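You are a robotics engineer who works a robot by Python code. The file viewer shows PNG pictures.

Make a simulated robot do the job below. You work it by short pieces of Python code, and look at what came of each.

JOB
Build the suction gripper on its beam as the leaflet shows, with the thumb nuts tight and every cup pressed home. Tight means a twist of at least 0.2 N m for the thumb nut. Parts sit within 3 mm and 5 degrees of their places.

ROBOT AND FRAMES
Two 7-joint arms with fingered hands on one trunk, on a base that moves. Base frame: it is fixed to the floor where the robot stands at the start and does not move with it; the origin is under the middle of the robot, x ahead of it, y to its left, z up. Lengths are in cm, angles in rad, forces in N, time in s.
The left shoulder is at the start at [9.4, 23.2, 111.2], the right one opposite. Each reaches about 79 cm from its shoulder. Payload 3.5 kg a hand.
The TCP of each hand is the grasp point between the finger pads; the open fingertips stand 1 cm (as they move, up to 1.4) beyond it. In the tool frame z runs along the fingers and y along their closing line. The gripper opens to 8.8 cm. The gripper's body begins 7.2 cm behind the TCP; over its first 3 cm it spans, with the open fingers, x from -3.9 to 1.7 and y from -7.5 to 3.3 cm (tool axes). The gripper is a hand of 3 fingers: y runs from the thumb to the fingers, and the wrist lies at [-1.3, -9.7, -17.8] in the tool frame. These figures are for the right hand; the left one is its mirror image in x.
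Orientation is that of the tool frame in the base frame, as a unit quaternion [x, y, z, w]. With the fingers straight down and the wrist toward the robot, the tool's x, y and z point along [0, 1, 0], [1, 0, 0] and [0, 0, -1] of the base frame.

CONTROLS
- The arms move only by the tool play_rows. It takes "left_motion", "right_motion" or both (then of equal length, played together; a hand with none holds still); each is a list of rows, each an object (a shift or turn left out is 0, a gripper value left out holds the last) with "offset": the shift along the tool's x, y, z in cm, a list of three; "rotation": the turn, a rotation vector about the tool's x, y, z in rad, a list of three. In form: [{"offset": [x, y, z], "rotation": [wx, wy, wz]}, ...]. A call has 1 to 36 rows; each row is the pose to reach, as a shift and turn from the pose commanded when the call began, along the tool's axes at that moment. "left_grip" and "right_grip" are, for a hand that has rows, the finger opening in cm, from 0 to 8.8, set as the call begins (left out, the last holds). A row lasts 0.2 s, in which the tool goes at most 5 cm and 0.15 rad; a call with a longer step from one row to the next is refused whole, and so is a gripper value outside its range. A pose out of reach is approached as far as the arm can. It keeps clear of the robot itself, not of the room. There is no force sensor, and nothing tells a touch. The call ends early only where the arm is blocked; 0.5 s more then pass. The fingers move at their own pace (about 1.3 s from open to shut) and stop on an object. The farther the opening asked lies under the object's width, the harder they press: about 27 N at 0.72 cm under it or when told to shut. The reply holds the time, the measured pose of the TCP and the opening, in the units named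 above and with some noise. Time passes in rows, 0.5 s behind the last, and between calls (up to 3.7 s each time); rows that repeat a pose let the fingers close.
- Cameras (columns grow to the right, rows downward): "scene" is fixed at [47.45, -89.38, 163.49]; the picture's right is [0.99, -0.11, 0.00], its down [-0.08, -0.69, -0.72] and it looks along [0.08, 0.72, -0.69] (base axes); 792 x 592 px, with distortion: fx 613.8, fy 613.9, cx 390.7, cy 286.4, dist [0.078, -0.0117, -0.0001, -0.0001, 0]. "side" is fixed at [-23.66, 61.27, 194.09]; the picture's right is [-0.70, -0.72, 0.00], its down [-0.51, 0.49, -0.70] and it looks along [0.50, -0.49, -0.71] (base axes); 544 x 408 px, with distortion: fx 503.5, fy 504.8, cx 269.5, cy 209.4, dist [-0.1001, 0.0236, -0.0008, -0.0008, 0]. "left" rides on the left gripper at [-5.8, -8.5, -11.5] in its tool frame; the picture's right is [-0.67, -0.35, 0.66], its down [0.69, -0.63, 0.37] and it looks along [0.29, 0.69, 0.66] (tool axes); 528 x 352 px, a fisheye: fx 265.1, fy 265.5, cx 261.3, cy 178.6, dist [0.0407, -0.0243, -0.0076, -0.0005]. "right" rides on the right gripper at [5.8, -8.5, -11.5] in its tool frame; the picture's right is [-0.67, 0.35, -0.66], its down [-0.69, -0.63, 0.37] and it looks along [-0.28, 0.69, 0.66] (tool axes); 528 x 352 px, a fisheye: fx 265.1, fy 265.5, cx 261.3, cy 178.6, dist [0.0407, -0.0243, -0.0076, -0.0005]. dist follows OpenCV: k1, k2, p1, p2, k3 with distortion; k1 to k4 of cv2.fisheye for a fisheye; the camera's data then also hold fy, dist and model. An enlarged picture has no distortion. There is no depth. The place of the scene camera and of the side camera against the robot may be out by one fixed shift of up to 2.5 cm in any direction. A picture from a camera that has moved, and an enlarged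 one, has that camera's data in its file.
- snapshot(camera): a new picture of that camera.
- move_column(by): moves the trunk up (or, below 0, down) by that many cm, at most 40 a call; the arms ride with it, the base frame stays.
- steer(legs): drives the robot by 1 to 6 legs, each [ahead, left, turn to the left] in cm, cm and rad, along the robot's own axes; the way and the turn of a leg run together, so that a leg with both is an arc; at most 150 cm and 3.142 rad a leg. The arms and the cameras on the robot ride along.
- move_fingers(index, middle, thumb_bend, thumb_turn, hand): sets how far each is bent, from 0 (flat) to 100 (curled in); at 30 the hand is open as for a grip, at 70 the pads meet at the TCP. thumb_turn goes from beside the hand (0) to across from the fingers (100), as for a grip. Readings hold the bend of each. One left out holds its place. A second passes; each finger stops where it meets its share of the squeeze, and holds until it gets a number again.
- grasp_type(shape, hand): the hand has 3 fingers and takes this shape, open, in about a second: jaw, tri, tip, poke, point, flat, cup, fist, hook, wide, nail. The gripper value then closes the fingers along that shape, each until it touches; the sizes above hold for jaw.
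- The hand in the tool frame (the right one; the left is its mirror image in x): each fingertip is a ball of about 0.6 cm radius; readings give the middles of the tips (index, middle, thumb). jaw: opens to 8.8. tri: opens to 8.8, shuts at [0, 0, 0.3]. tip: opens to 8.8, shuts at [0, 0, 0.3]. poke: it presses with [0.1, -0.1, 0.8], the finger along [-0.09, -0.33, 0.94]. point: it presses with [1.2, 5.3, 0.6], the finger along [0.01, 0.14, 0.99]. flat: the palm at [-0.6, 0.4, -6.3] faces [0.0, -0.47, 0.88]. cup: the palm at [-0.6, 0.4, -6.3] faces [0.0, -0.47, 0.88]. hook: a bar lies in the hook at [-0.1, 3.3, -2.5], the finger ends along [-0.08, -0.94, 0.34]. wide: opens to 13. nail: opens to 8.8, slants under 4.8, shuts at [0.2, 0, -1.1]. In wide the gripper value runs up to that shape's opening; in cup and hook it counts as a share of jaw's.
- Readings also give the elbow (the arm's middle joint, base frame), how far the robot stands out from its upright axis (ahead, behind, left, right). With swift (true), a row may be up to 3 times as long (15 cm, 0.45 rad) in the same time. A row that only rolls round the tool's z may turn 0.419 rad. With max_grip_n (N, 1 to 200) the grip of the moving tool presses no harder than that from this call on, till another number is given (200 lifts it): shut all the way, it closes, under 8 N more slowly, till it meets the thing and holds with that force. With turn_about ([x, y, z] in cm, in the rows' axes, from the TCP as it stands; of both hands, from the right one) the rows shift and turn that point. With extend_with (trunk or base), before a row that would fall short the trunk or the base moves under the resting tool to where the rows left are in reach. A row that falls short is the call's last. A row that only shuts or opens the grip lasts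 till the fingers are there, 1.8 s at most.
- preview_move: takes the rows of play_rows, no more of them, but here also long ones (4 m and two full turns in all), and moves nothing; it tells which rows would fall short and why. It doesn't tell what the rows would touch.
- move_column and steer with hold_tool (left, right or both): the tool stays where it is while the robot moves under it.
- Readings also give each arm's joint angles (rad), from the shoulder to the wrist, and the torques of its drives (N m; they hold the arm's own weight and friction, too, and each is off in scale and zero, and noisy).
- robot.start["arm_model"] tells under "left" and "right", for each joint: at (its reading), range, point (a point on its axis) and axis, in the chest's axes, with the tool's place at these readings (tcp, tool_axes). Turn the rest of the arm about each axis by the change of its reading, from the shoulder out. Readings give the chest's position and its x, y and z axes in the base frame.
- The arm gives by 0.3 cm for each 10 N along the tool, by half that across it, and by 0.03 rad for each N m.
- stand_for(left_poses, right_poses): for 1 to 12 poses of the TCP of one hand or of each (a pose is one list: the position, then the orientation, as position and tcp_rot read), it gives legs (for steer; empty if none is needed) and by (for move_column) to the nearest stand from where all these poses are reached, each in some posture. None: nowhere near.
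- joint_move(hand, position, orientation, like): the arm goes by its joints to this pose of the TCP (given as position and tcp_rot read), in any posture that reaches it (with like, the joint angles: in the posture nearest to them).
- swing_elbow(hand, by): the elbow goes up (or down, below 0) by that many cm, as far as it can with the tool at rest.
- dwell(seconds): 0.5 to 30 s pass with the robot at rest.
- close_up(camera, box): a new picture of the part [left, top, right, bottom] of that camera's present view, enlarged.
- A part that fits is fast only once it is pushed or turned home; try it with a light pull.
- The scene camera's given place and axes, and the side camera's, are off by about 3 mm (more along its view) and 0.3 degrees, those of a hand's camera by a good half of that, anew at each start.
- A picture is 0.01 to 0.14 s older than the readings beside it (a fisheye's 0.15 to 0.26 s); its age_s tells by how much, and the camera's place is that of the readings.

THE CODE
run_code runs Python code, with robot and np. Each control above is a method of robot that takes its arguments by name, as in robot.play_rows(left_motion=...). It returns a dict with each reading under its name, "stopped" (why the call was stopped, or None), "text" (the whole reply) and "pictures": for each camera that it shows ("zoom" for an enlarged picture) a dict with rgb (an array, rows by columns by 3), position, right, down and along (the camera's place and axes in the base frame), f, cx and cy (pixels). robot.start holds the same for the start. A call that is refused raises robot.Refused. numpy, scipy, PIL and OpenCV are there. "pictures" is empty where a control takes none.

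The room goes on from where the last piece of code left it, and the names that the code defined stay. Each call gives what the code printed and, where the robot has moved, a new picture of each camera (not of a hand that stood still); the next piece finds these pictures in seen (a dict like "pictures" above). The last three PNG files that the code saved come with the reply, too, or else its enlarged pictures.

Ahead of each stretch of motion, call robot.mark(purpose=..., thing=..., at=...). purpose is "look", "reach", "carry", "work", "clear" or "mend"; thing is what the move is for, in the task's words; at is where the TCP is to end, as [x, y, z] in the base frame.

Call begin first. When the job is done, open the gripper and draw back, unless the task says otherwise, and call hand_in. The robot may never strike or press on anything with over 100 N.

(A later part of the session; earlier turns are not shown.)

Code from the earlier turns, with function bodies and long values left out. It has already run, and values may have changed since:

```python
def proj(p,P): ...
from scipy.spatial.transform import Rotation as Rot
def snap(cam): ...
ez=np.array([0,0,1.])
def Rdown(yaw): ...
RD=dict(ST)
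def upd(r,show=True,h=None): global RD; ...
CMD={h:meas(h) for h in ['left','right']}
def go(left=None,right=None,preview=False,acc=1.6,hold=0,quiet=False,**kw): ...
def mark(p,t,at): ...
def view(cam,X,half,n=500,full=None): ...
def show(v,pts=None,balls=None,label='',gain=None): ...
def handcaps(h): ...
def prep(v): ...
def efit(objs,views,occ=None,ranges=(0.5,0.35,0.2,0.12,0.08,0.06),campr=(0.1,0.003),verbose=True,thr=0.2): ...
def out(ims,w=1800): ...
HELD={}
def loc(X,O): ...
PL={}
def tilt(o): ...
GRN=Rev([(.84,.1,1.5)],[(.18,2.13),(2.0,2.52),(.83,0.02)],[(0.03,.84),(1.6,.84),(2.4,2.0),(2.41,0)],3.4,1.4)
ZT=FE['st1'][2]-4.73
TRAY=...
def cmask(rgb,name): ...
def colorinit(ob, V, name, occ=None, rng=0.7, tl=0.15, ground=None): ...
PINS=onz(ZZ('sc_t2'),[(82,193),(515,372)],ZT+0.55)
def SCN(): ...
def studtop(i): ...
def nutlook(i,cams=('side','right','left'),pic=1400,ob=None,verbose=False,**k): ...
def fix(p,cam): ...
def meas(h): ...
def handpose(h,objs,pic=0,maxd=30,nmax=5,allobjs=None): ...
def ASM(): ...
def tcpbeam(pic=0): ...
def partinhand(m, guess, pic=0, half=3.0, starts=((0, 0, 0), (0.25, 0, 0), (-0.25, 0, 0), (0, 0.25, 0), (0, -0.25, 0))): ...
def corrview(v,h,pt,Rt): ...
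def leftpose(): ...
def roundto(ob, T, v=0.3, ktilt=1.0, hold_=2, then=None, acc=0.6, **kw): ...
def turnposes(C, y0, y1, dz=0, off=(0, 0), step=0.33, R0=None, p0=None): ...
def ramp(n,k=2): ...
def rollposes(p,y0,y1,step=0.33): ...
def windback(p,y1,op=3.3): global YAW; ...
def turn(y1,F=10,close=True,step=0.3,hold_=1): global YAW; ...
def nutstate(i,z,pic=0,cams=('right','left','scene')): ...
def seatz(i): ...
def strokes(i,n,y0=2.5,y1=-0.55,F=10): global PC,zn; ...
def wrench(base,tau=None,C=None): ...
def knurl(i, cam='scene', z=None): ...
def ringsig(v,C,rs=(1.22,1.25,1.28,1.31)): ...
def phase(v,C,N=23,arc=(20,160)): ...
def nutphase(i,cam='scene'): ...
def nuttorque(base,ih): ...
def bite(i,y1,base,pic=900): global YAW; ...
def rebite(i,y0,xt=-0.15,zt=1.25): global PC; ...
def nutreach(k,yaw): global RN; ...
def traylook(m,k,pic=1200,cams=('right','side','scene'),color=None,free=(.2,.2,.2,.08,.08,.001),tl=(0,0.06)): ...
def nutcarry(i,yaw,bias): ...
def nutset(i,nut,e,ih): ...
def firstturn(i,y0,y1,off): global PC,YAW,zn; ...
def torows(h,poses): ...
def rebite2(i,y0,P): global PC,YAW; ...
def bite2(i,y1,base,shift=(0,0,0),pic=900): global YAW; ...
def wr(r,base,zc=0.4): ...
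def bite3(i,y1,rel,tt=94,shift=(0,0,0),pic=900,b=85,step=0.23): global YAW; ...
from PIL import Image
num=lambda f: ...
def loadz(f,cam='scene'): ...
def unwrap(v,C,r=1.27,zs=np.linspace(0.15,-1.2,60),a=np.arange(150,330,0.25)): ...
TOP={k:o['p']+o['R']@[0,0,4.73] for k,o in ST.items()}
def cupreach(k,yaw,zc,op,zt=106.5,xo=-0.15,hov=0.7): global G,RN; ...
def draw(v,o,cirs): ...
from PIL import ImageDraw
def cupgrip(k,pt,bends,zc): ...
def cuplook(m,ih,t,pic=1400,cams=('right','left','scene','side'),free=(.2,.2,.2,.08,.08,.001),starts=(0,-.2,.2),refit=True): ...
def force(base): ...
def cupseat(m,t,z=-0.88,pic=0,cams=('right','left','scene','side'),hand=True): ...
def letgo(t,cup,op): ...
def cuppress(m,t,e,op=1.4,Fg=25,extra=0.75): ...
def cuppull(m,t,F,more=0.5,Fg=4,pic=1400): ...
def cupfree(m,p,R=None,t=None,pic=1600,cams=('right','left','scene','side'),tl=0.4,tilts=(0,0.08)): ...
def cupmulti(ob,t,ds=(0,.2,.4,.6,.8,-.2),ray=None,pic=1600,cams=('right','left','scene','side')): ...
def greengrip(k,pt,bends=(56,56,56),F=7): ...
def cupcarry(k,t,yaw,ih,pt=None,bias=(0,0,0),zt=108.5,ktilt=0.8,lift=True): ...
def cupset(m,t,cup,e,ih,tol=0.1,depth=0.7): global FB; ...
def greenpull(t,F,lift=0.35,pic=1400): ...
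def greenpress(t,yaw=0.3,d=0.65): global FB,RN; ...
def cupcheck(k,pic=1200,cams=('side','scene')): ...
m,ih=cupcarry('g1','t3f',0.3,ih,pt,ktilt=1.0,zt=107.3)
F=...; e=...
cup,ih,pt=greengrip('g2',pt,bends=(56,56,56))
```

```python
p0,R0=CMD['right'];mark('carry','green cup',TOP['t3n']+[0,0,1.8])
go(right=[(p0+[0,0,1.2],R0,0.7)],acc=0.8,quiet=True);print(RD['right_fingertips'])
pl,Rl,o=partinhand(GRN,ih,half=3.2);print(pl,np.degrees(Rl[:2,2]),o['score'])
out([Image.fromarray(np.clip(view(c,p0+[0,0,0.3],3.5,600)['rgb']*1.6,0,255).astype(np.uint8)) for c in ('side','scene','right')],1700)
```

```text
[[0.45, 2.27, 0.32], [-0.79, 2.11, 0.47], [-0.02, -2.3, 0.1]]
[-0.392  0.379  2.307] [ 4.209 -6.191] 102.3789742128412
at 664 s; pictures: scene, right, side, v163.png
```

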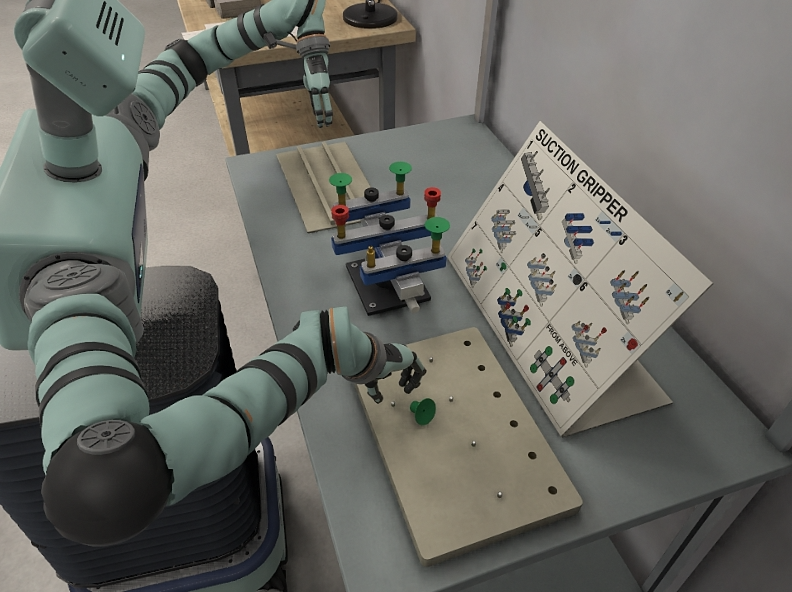

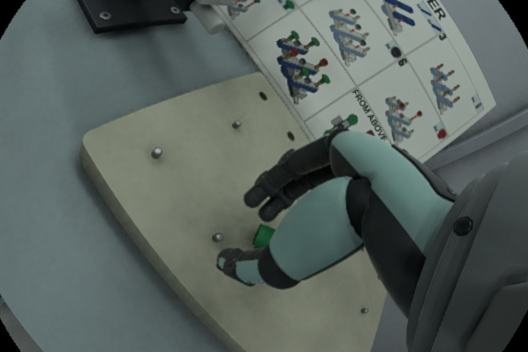

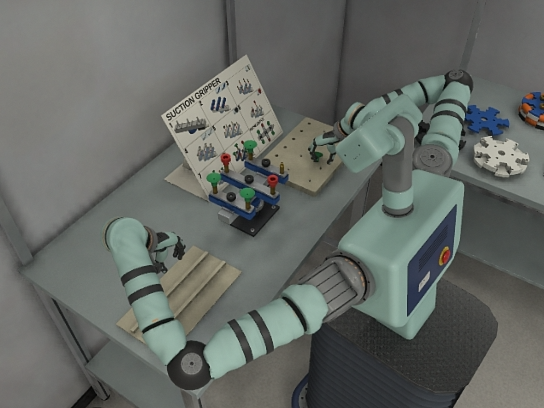

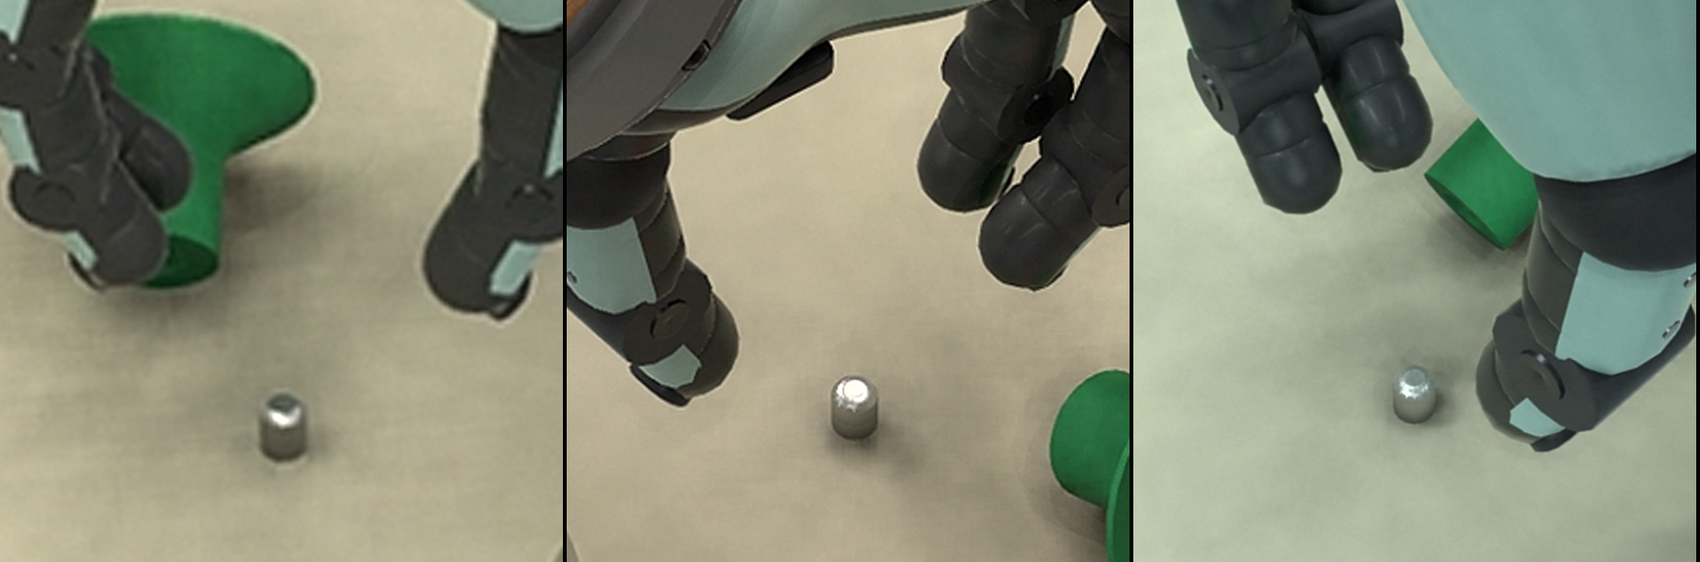

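```python
TRAY.pop('g2');p0,R0=CMD['right'];mark('mend','green cup',p0+[0,0,6])
go(right=[(p0+[0,0,6],R0,2)],acc=1.2,hold=3,quiet=True)
def greenblob(cam,near):
    f=snap(cam);v=view(cam,near,7,700,f);mk=cmask(v['rgb'],'green')>0.5;ys,xs=np.nonzero(mk);return v,(xs.mean(),ys.mean(),mk.sum())
ims=[]
for c in ('scene','side','right'):
    v,b=greenblob(c,np.array([58,-39.5,88.7]));print(c,b);ims.append(Image.fromarray(np.clip(v['rgb']*1.3,0,255).astype(np.uint8)))
out(ims,1800)
```

```text
scene (np.float64(379.5834266949971), np.float64(327.333552250338), np.int64(25885))
side (np.float64(320.6974636834976), np.float64(334.5167920033631), np.int64(21409))
right (np.float64(281.78718768158046), np.float64(340.5755374782103), np.int64(6884))
at 666 s; pictures: scene, right, side, v164.png
```

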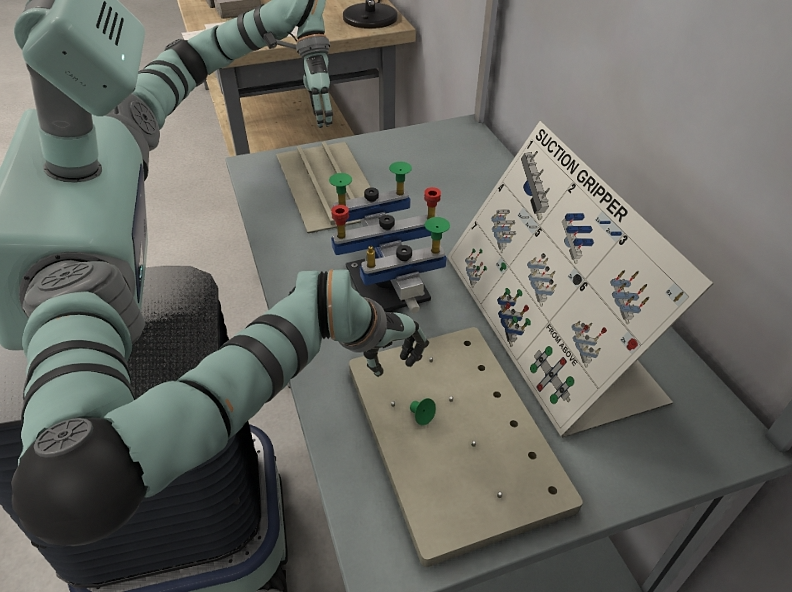

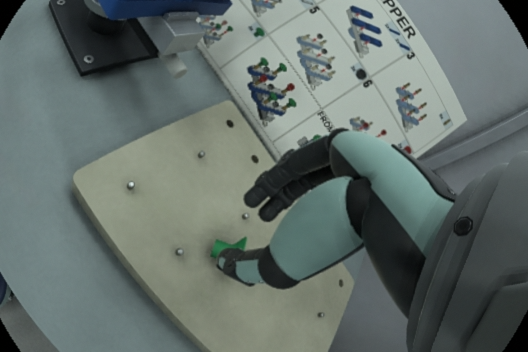

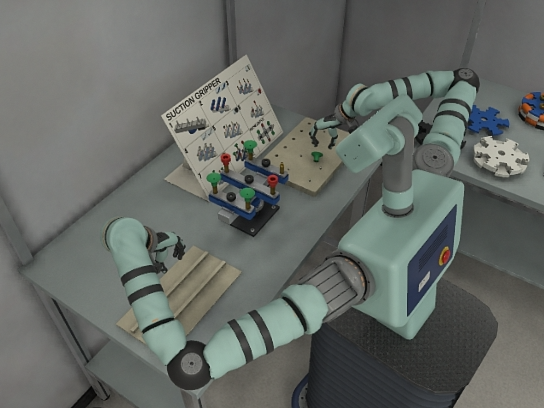

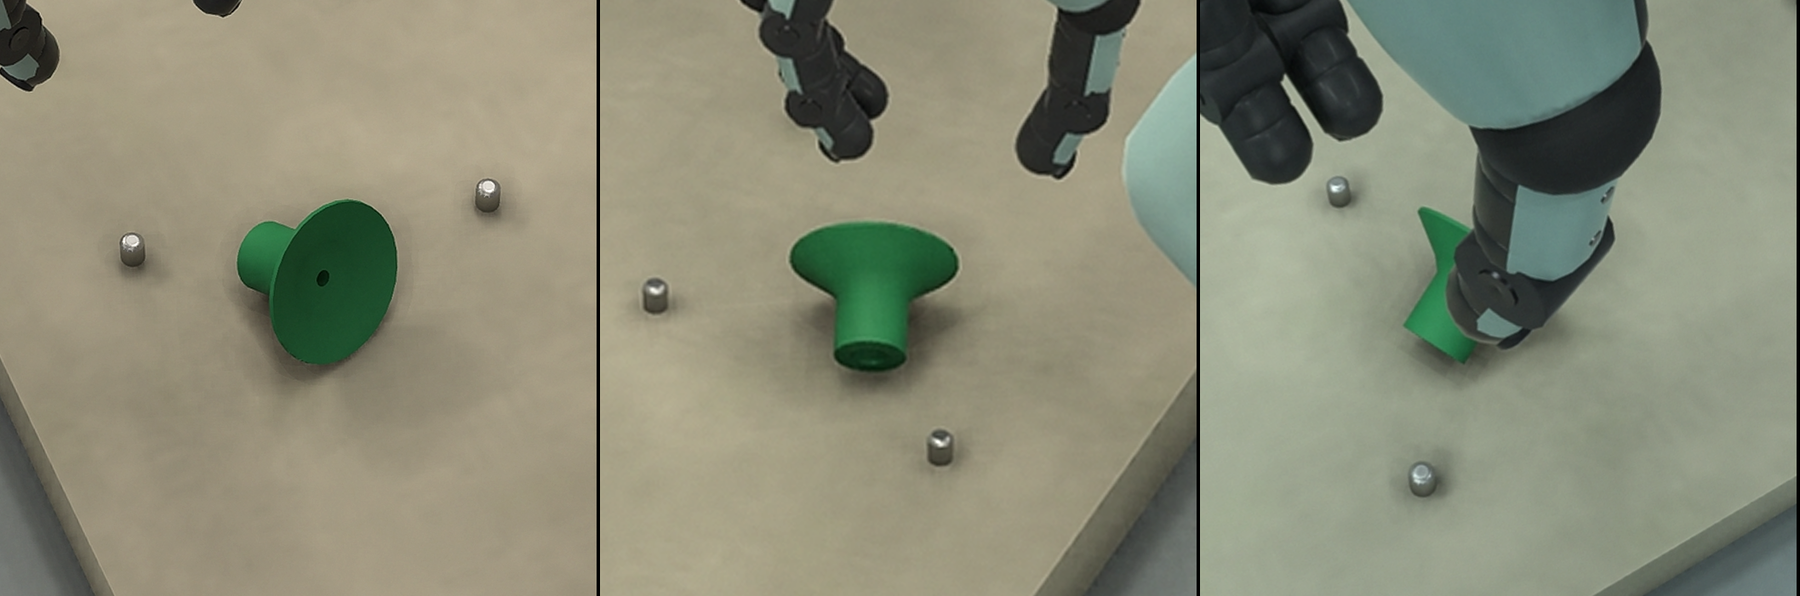

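```python
def axR(az,el):
    a=np.array([np.cos(el)*np.cos(az),np.cos(el)*np.sin(az),np.sin(el)]);x=np.cross(ez,a);x/=np.linalg.norm(x);return np.c_[x,np.cross(a,x),a]
GRN.prof=np.array([[.03,.84],[1.55,.84],[2.1,1.55],[2.11,0]])
V=[prep(view(c,[57.8,-38.8,88.8],3.6,700)) for c in ('scene','side')];best=None
for az in (-0.7,-0.9,-1.1):
    o={'m':GRN,'p':np.array([56.9,-37.9,ZT+0.76]),'R':axR(az,0.45),'free':[.4,.4,.4,.15,.15,.001]}
    colorinit(o,V,'green',rng=1.5,tl=0.3);vs,_=efit([o],V,None,ranges=(.3,.2,.1,.06),campr=(.01,.0003),verbose=False,thr=0.14)
    a=o['R'][:,2];print(o['p'].round(2),o['p'][2]-ZT,np.degrees(np.arctan2(a[1],a[0])),np.degrees(np.arcsin(a[2])),o['score'])
    if best is None or o['score']>best[0]['score']:best=(o,vs)
LY,vs=best;out([show(v,v['pts']) for v in vs],1400);print(np.round(PINS,1))
```

```text
[ 58.07 -38.66  88.12] 0.6830334065233501 -44.84609069209173 28.949683319385557 70.61611406509354
[ 58.04 -38.46  87.87] 0.42943715667186666 -58.70339587804868 40.227686156745925 142.83569952776375
[ 57.52 -37.86  88.19] 0.7515909847646327 -53.329164705031765 25.484122176696875 342.8042284317644
[[ 53.  -29.8  88. ]
 [ 63.2 -36.7  88. ]]
at 666 s; pictures: v165.png
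```

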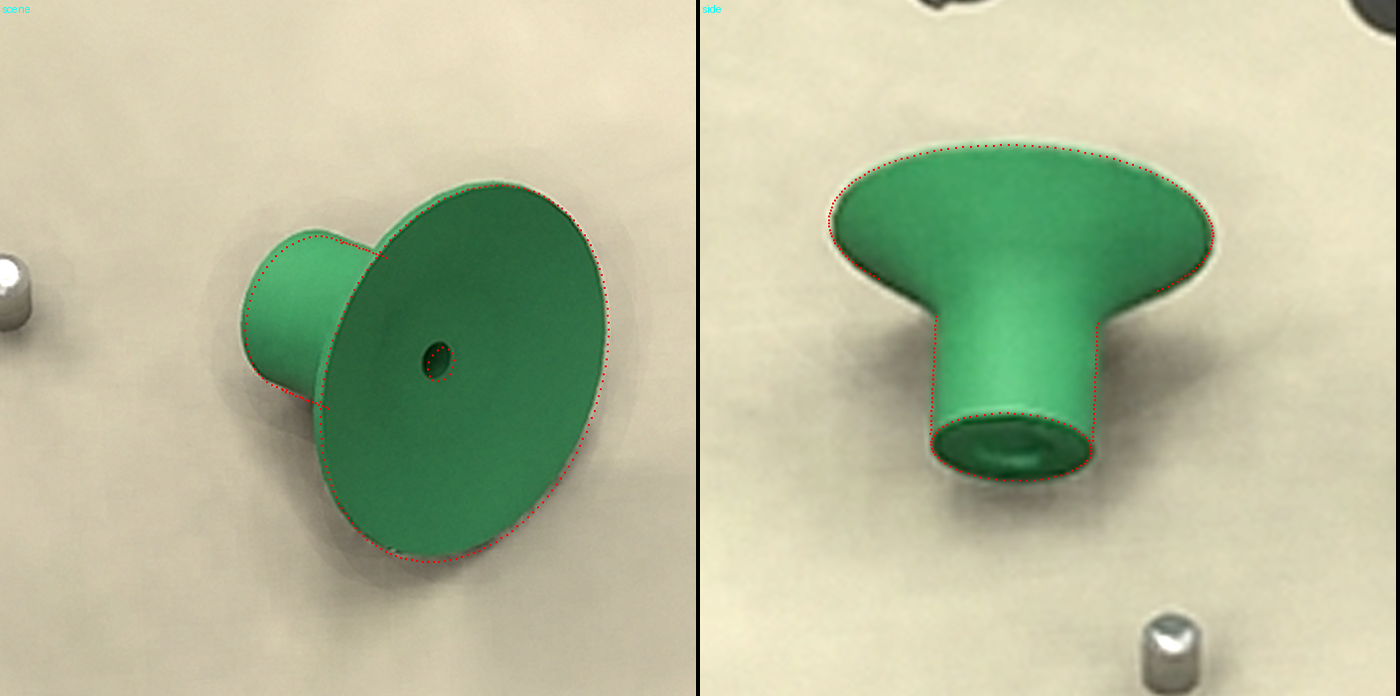

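```python
def Ry(t):return Rot.from_rotvec([0,t,0]).as_matrix()
from scipy.spatial.transform import Slerp
def pathrows(wps,n=8):
    ps=[];p0,R0=CMD['right']
    for p1,R1 in wps:
        s=Slerp([0,1],Rot.from_matrix([R0,R1]))
        ps+=[(p0+(p1-p0)*t,s(t).as_matrix()) for t in np.linspace(0,1,n+1)[1:]];p0,R0=p1,R1
    return ps
T=TOP['t3n']
for sg in (-1,1):
    for psi in ([0.3,0.64,1.0,1.3,1.6,1.9,2.2,2.5] if sg<0 else [-0.6,-0.3,0,0.3,0.6]):
        R=Rdown(psi)@Ry(sg*np.radians(58))
        ps=pathrows([(np.array([56,-36,104.]),Rdown(0.64)),(T+[0,0,4],R),(T+[0,0,0.],R)],n=10)
        t=robot.preview_move(right_motion=torows('right',ps))['text'];print(sg,psi,t.split('\n')[0][:330])
```

```text
-1 0.3 every row is in reach
-1 0.64 every row is in reach
-1 1.0 every row is in reach
-1 1.3 every row is in reach
-1 1.6 every row is in reach
-1 1.9 every row is in reach
-1 2.2 every row is in reach
-1 2.5 every row is in reach
1 -0.6 right hand would fall short: row 18, 19, 20, 21, 22, 23, 24, 25, 26, 27, 28, 29, 30 (row 18: joint 4 at its end (1 is at the shoulder); short by 0.9 cm and 0.087 rad; the last pose is in reach with the trunk moved by 5.0 cm; with extend_with the robot looks for a place from which the rows are in reach)
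1 -0.3 right hand would fall short: row 21, 22, 23, 24, 25, 26, 27, 28, 29, 30 (row 21: joint 4 at its end (1 is at the shoulder); short by 0.5 cm and 0.0 rad; the last pose is in reach with the trunk moved by -5.0 cm; with extend_with the robot looks for a place from which the rows are in reach)
1 0 every row is in reach
1 0.3 every row is in reach
1 0.6 every row is in reach
at 666 s; pictures: scene, side
```

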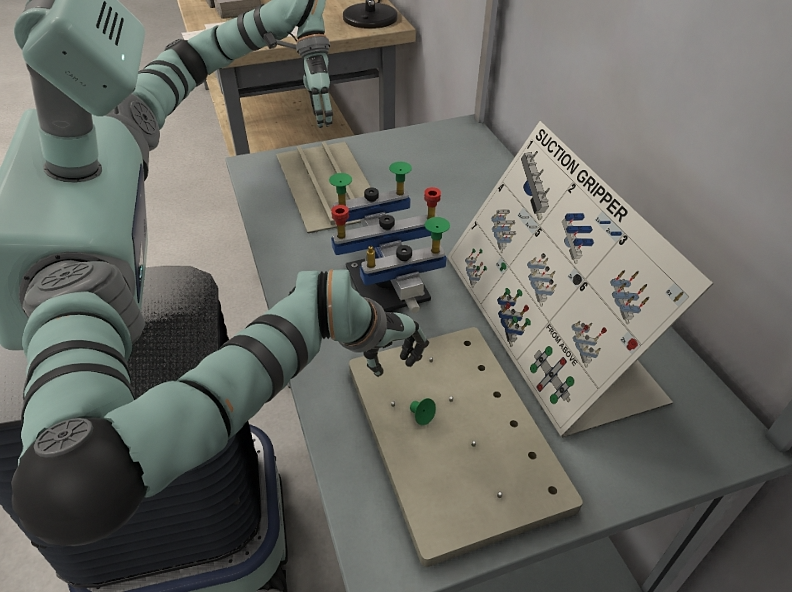

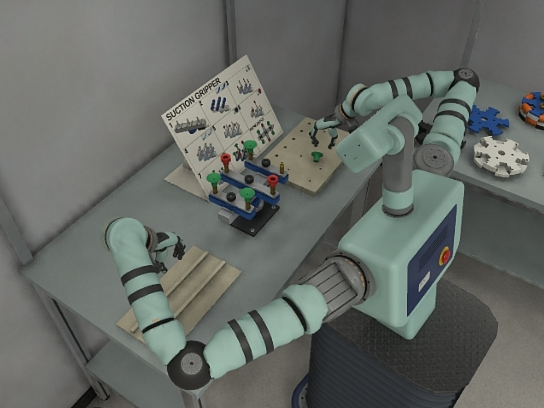

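```python
a=LY['R'][:,2];Q=LY['p']+0.75*a;yaw=np.arctan2(a[0],-a[1]);RN=Rdown(yaw)@Ry(np.radians(5));G=Q-RN@np.array([0.5,0,0.2]);print(yaw,Q,G)
mark('mend','green cup',G)
upd(robot.move_fingers(index=55,middle=45,thumb_bend=55,thumb_turn=96,hand='right'));print(RD['right_bend'],RD['right_fingertips'])
go(right=[(G+[0,0,4],RN,2.2,2),(G+[0,0,0.9],RN,1.0)],acc=1.2,hold=2,max_grip_n=12)
def lylook(pic=1700):
    pt,Rt=handpose('right',[dict(LY)],maxd=35);print('pinch point in hand',(Rt.T@(Q-pt)).round(2),'by reading',(Rt.T@(Q-meas('right')[0])).round(2),'true-cmd',(pt-CMD['right'][0]).round(2))
    ims=[];tips=pt+np.array(RD['right_fingertips'])@Rt.T
    for c in ('right','side','scene'):
        v=view(c,Q+[0,0,0.6],3.8,650)
        if c=='right':v=corrview(v,c,pt,Rt)
        im=Image.fromarray(np.clip(v['rgb']*1.5,0,255).astype(np.uint8));d=ImageDraw.Draw(im)
        for X in list(tips)+[Q]:
            u=proj(v,X)[0];r=v['f']*0.6/np.linalg.norm(X-v['position']) if X is not Q else 3;d.ellipse([u[0]-r,u[1]-r,u[0]+r,u[1]+r],outline=(255,0,0))
        ims.append(im)
    out(ims,pic);return pt
pt=lylook()
```

```text
0.6400268153537416 [ 57.921 -38.403  88.51 ] [ 58.229 -38.816  88.666]
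[55.0, 46.0, 53.0, 98.0] [[0.47, 2.39, 0.32], [-0.84, 3.27, 0.28], [0.4, -2.33, 0.18]]
right t 668.9 pos [ 58.13 -38.99  89.55] err [-0.1  -0.17 -0.02] [-3. -3.  5.] open 3.16 q [ 1.71  1.71 -1.74  2.05  1.87 -0.61  0.27] tips [[0.47, 2.39, 0.32], [-0.84, 3.27, 0.28], [0.4, -2.33, 0.18]]
pinch point in hand [0.61 0.15 0.86] by reading [0.51 0.18 1.08] true-cmd [-0.02 -0.22 -0.25]
at 669 s; pictures: scene, right, side, v166.png
```

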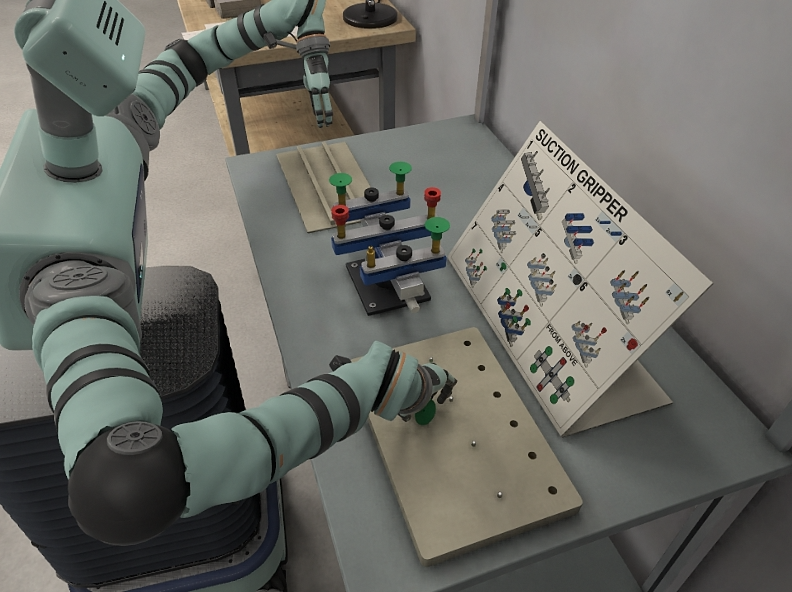

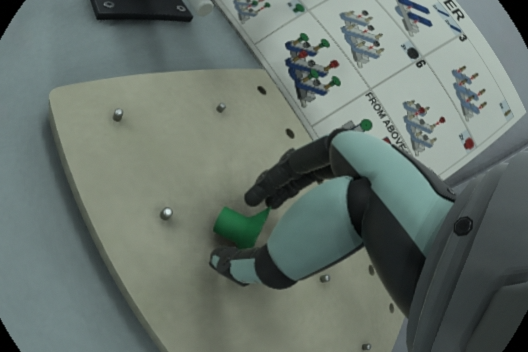

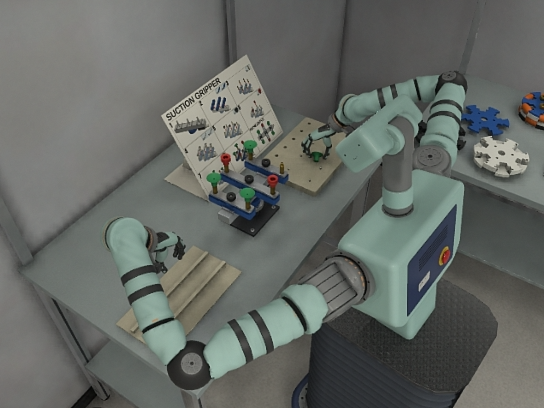

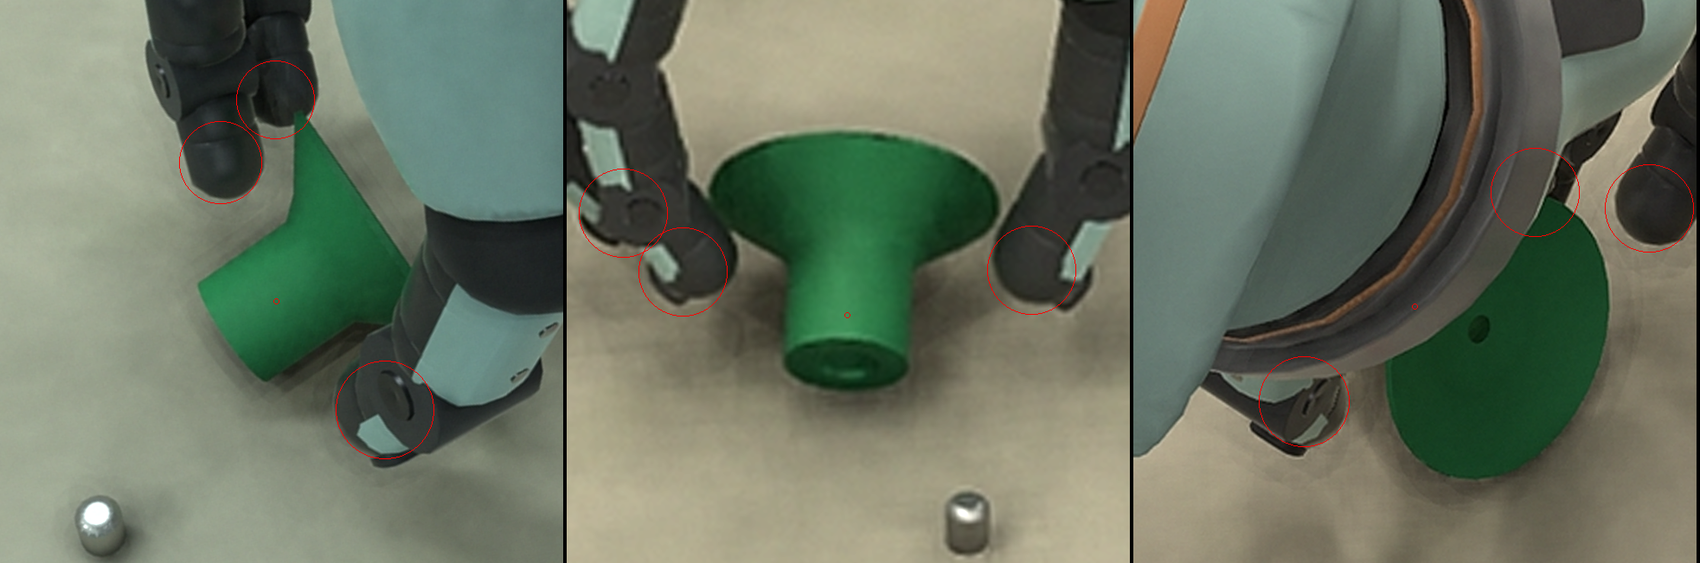

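```python
p0=CMD['right'][0];go(right=[(p0+RN@np.array([0.08,0.13,0.78]),RN,0.45)],acc=0.6,hold=1,quiet=True)
pt=lylook()
```

```text
pinch point in hand [ 0.55 -0.18  0.07] by reading [ 0.38 -0.08  0.31] true-cmd [ 0.16 -0.12 -0.26]
at 670 s; pictures: scene, right, side, v167.png
```

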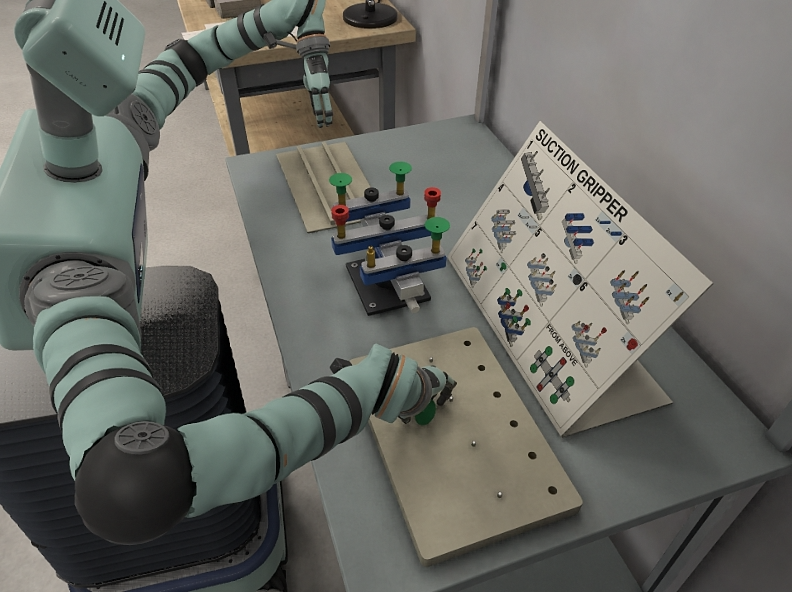

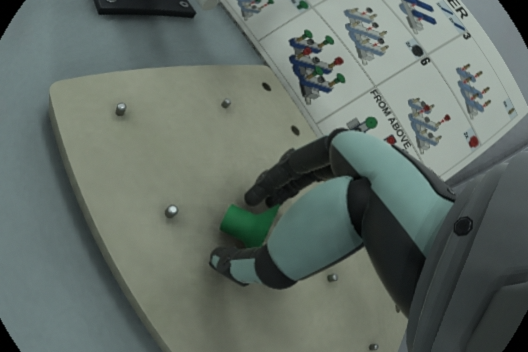

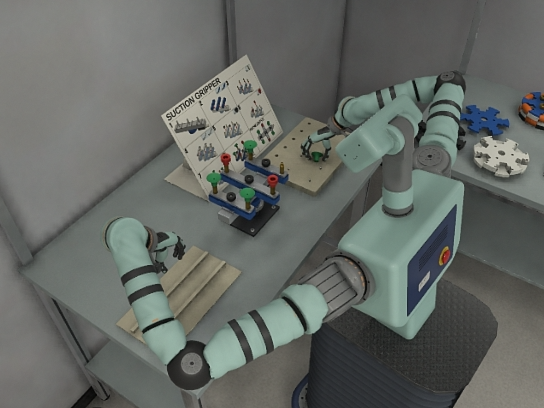

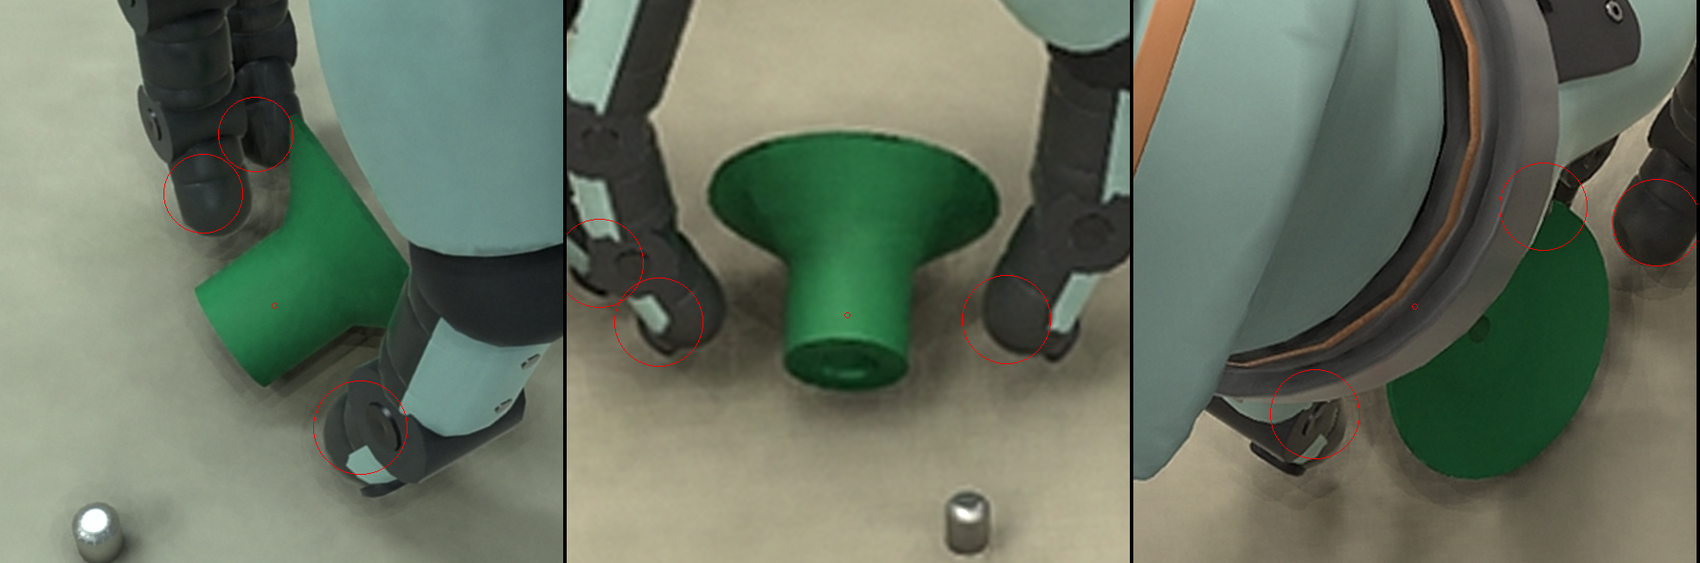

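```python
upd(robot.move_fingers(index=67,thumb_bend=66,hand='right'));print(RD['right_bend'],RD['right_fingertips'])
def lyfit(ob,cams=('side','scene','right'),pic=1700,hp=None,starts=((0,0,0),)):
    pt,Rt=meas('right') if hp is None else hp;V=[]
    for c in cams:
        v=view(c,ob['p']+ob['R']@GRN.c,3.6,650)
        if c=='right':v=corrview(v,c,pt,Rt)
        if c=='left':v=corrview(v,c,*leftpose())
        if cmask(v['rgb'][150:500,150:500],'green').mean()>0.05:V.append(prep(v))
    occ=handcaps('right');occ[:,:3]+=pt-meas('right')[0];occ[:,3]*=0.8;best=None
    for s in starts:
        o=dict(ob,free=[.3,.3,.3,.12,.12,.001]);o['p']=ob['p']+s
        vs,nu=efit([o],V,occ,ranges=(.3,.2,.1,.06),campr=(.1,.001) if hp is None else (.01,.0003),verbose=False,thr=0.14)
        if best is None or o['score']>best[0]['score']:best=(o,vs,nu)
    o,vs,nu=best
    if pic:out([show(v,v['pts']) for v in vs],pic)
    a=o['R'][:,2];print('cup',o['p'].round(2),'az/el',np.degrees([np.arctan2(a[1],a[0]),np.arcsin(a[2])]).round(1),'pinch in hand',(Rt.T@(o['p']+0.75*a-pt)).round(2),'axis in hand',(Rt.T@a).round(3),round(o['score']),{k:v[:3].round(2) for k,v in nu.items()})
    return o,(Rt.T@(o['p']-pt),Rt.T@o['R'])
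cup,ih=lyfit(LY)
```

```text
[63.0, 45.0, 65.0, 99.0] [[0.48, 1.28, 0.44], [-0.84, 3.27, 0.28], [0.47, -1.28, 0.26]]
cup [ 57.5  -37.87  88.25] az/el [-52.2  25.2] pinch in hand [ 0.37 -0.1   0.26] axis in hand [-0.867  0.014 -0.499] 364 {'right': array([ 0.05, -0.07, -0.15])}
at 671 s; pictures: scene, right, side, v168.png
```

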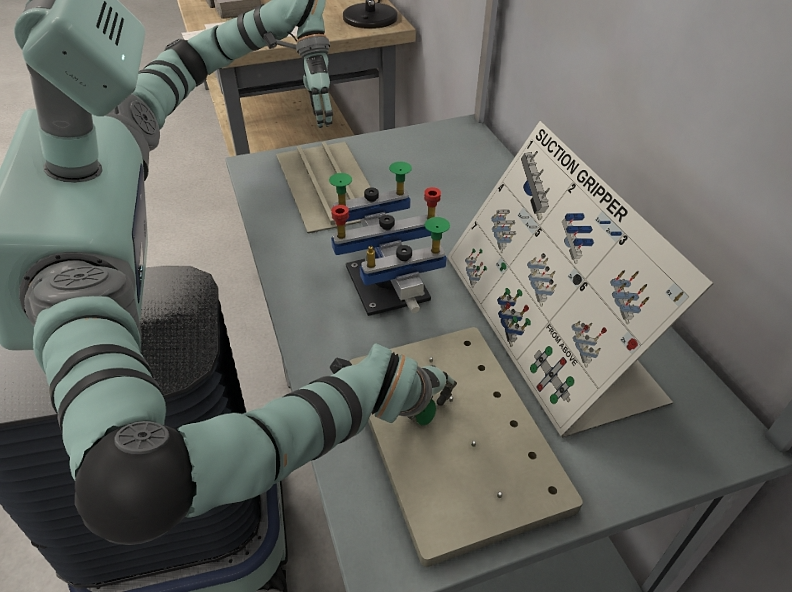

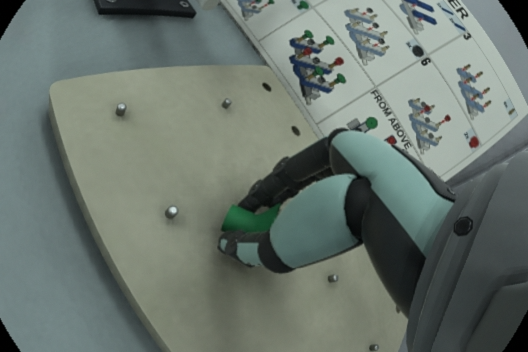

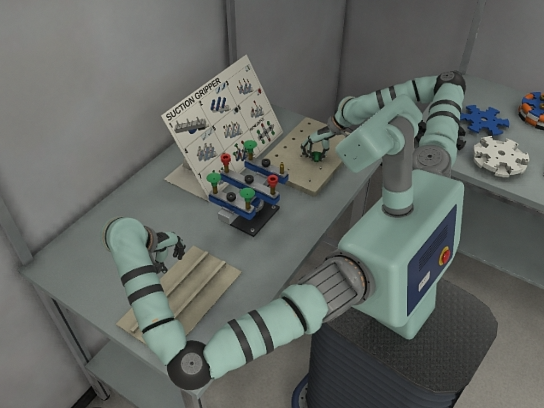

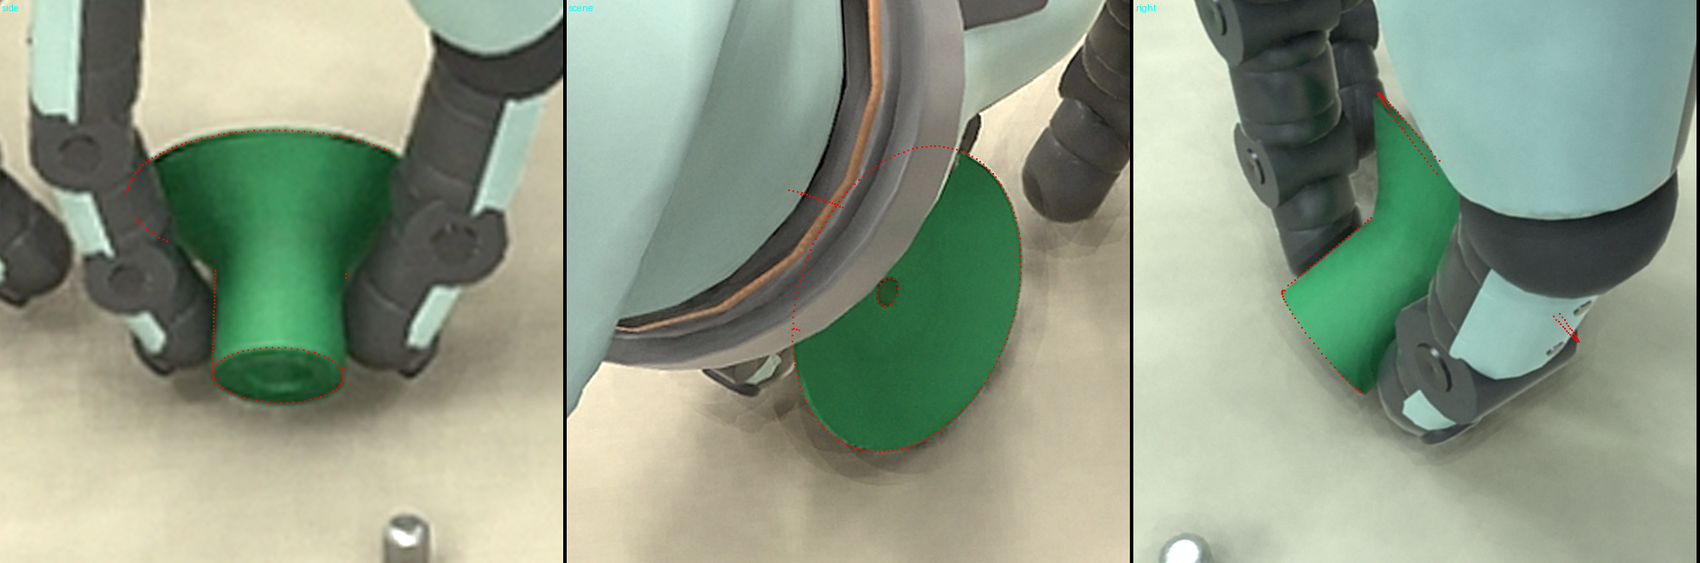

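```python
p0,R0=CMD['right'];go(right=[(p0+[0,0,1.5],R0,0.8)],acc=0.8,hold=1,quiet=True);print(RD['right_fingertips'])
pt,Rt=meas('right');cup,ih=lyfit({'m':GRN,'p':pt+Rt@ih[0],'R':Rt@ih[1]})
```

```text
[[0.48, 1.28, 0.44], [-0.84, 3.27, 0.28], [0.45, -1.16, 0.33]]
cup [ 57.4  -37.8   89.79] az/el [-54.2  24.1] pinch in hand [0.61 0.01 0.24] axis in hand [-0.877 -0.014 -0.481] 393 {'right': array([-0.04,  0.01, -0.2 ])}
at 672 s; pictures: scene, right, side, v169.png
```

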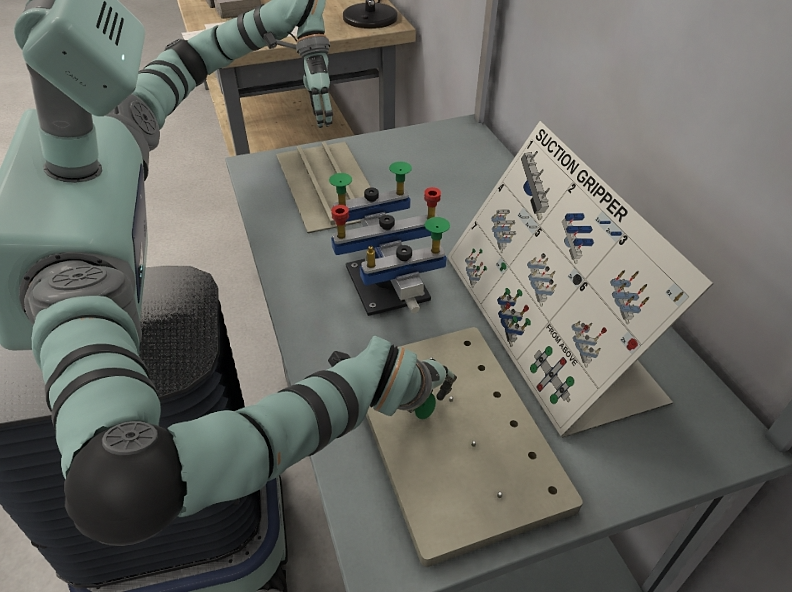

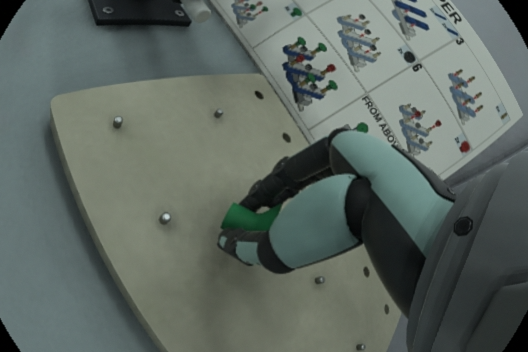

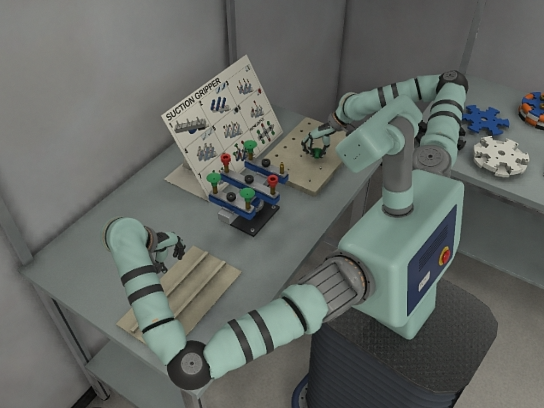

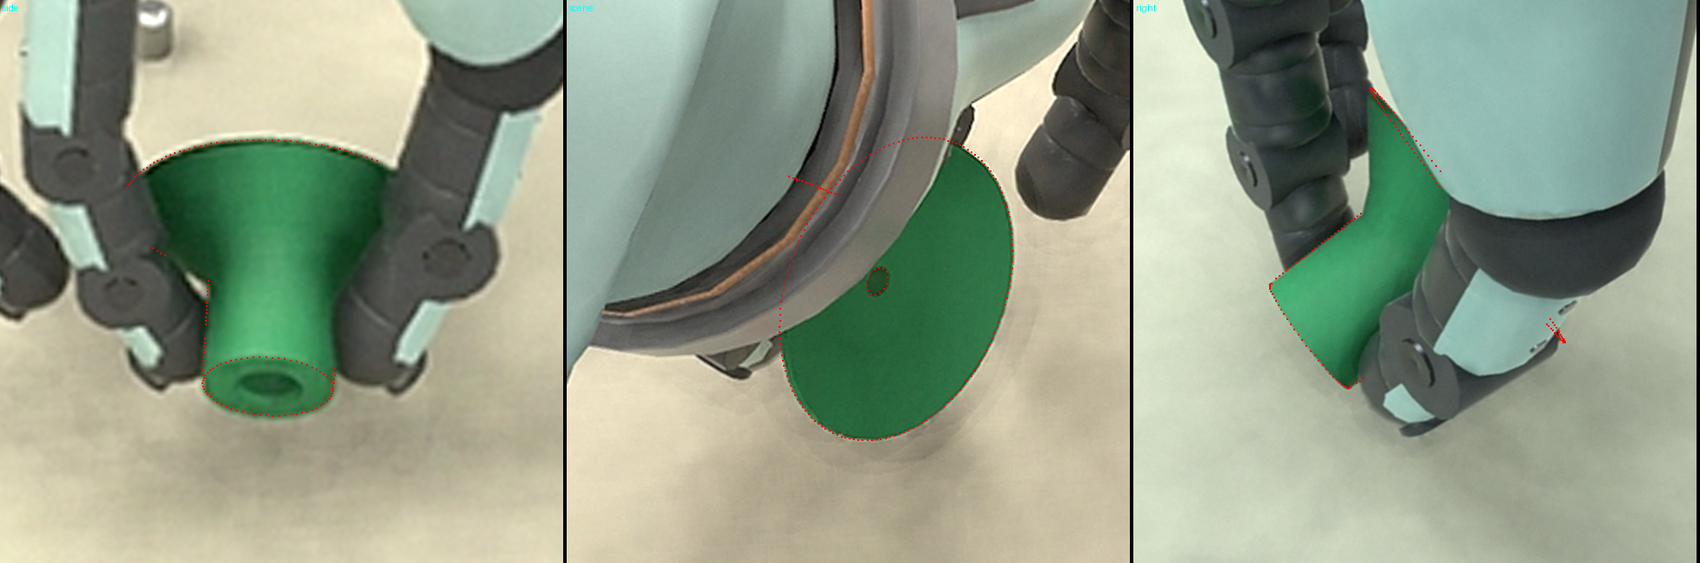

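```python
at=np.array([-0.875,0,-0.485]);at/=np.linalg.norm(at);gam=np.arctan2(-at[0],-at[2]);Rl=np.c_[np.cross([0,1,0],at),[0,1,0],at];pl=np.array([1.155,-0.03,0.49]);HELD['right']=(GRN,pl,Rl)
RT=Rdown(2.0)@Ry(-gam);print(np.degrees(gam),RT@at,np.linalg.det(Rl));pT=TOP['t3n']+[0,0,0.95]-RT@pl
p0,R0=CMD['right'];s=Slerp([0,1],Rot.from_matrix([R0,RT]))
wp=[(np.array([56.5,-36,101.5]),s(0.6).as_matrix(),3.5,5),(pT+[0.4,-5,2.0],RT,3.5,2.5),(pT+[0,0,1.3],RT,2,0.8),(pT,RT,0.8)]
go(right=wp,acc=1.2,hold=2,preview=True)
mark('mend','green cup',pT-[0,0,1.6]);go(right=wp,acc=1.2,hold=2)
try:hp=tcpbeam();print('true-cmd',hp[0]-CMD['right'][0],'meas-cmd',meas('right')[0]-CMD['right'][0])
except Exception as ex:print(ex);hp=None
pt,Rt=hp or meas('right')
cup,ih=lyfit({'m':GRN,'p':pt+Rt@pl,'R':Rt@Rl},cams=('side','scene','right','left'),hp=hp,starts=((0,0,0),(0,0,.3),(0,0,-.3),(-.25,-.1,0)))
print(loc(cup['p'],TOP['t3n']),tilt(cup))
```

```text
61.001022853846 [-0.  0.  1.] 0.9999999999999999
22 rows: every row is in reach
right t 676.6 pos [ 53.07 -17.6  104.48] err [-0.21 -0.2   0.03] [ 0. -1.  4.] open 0.98 q [ 1.76  1.52 -1.42  2.43  1.07 -0.35 -0.31] tips [[0.48, 1.28, 0.44], [-0.84, 3.27, 0.28], [0.59, -1.18, 0.26]]
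true-cmd [ 0.06  -0.325  0.005] meas-cmd [-0.212 -0.201  0.029]
cup [ 53.   -17.47 103.  ] az/el [-96.6  88.8] pinch in hand [0.72 0.36 0.15] axis in hand [-0.87  -0.019 -0.493] 503 {'left': array([-0.01, -0.  , -0.01]), 'right': array([-0.02,  0.01, -0.02])}
[-0.17   0.048  0.751] [-0.39 -1.1 ]
at 677 s; pictures: scene, right, side, v170.png
```

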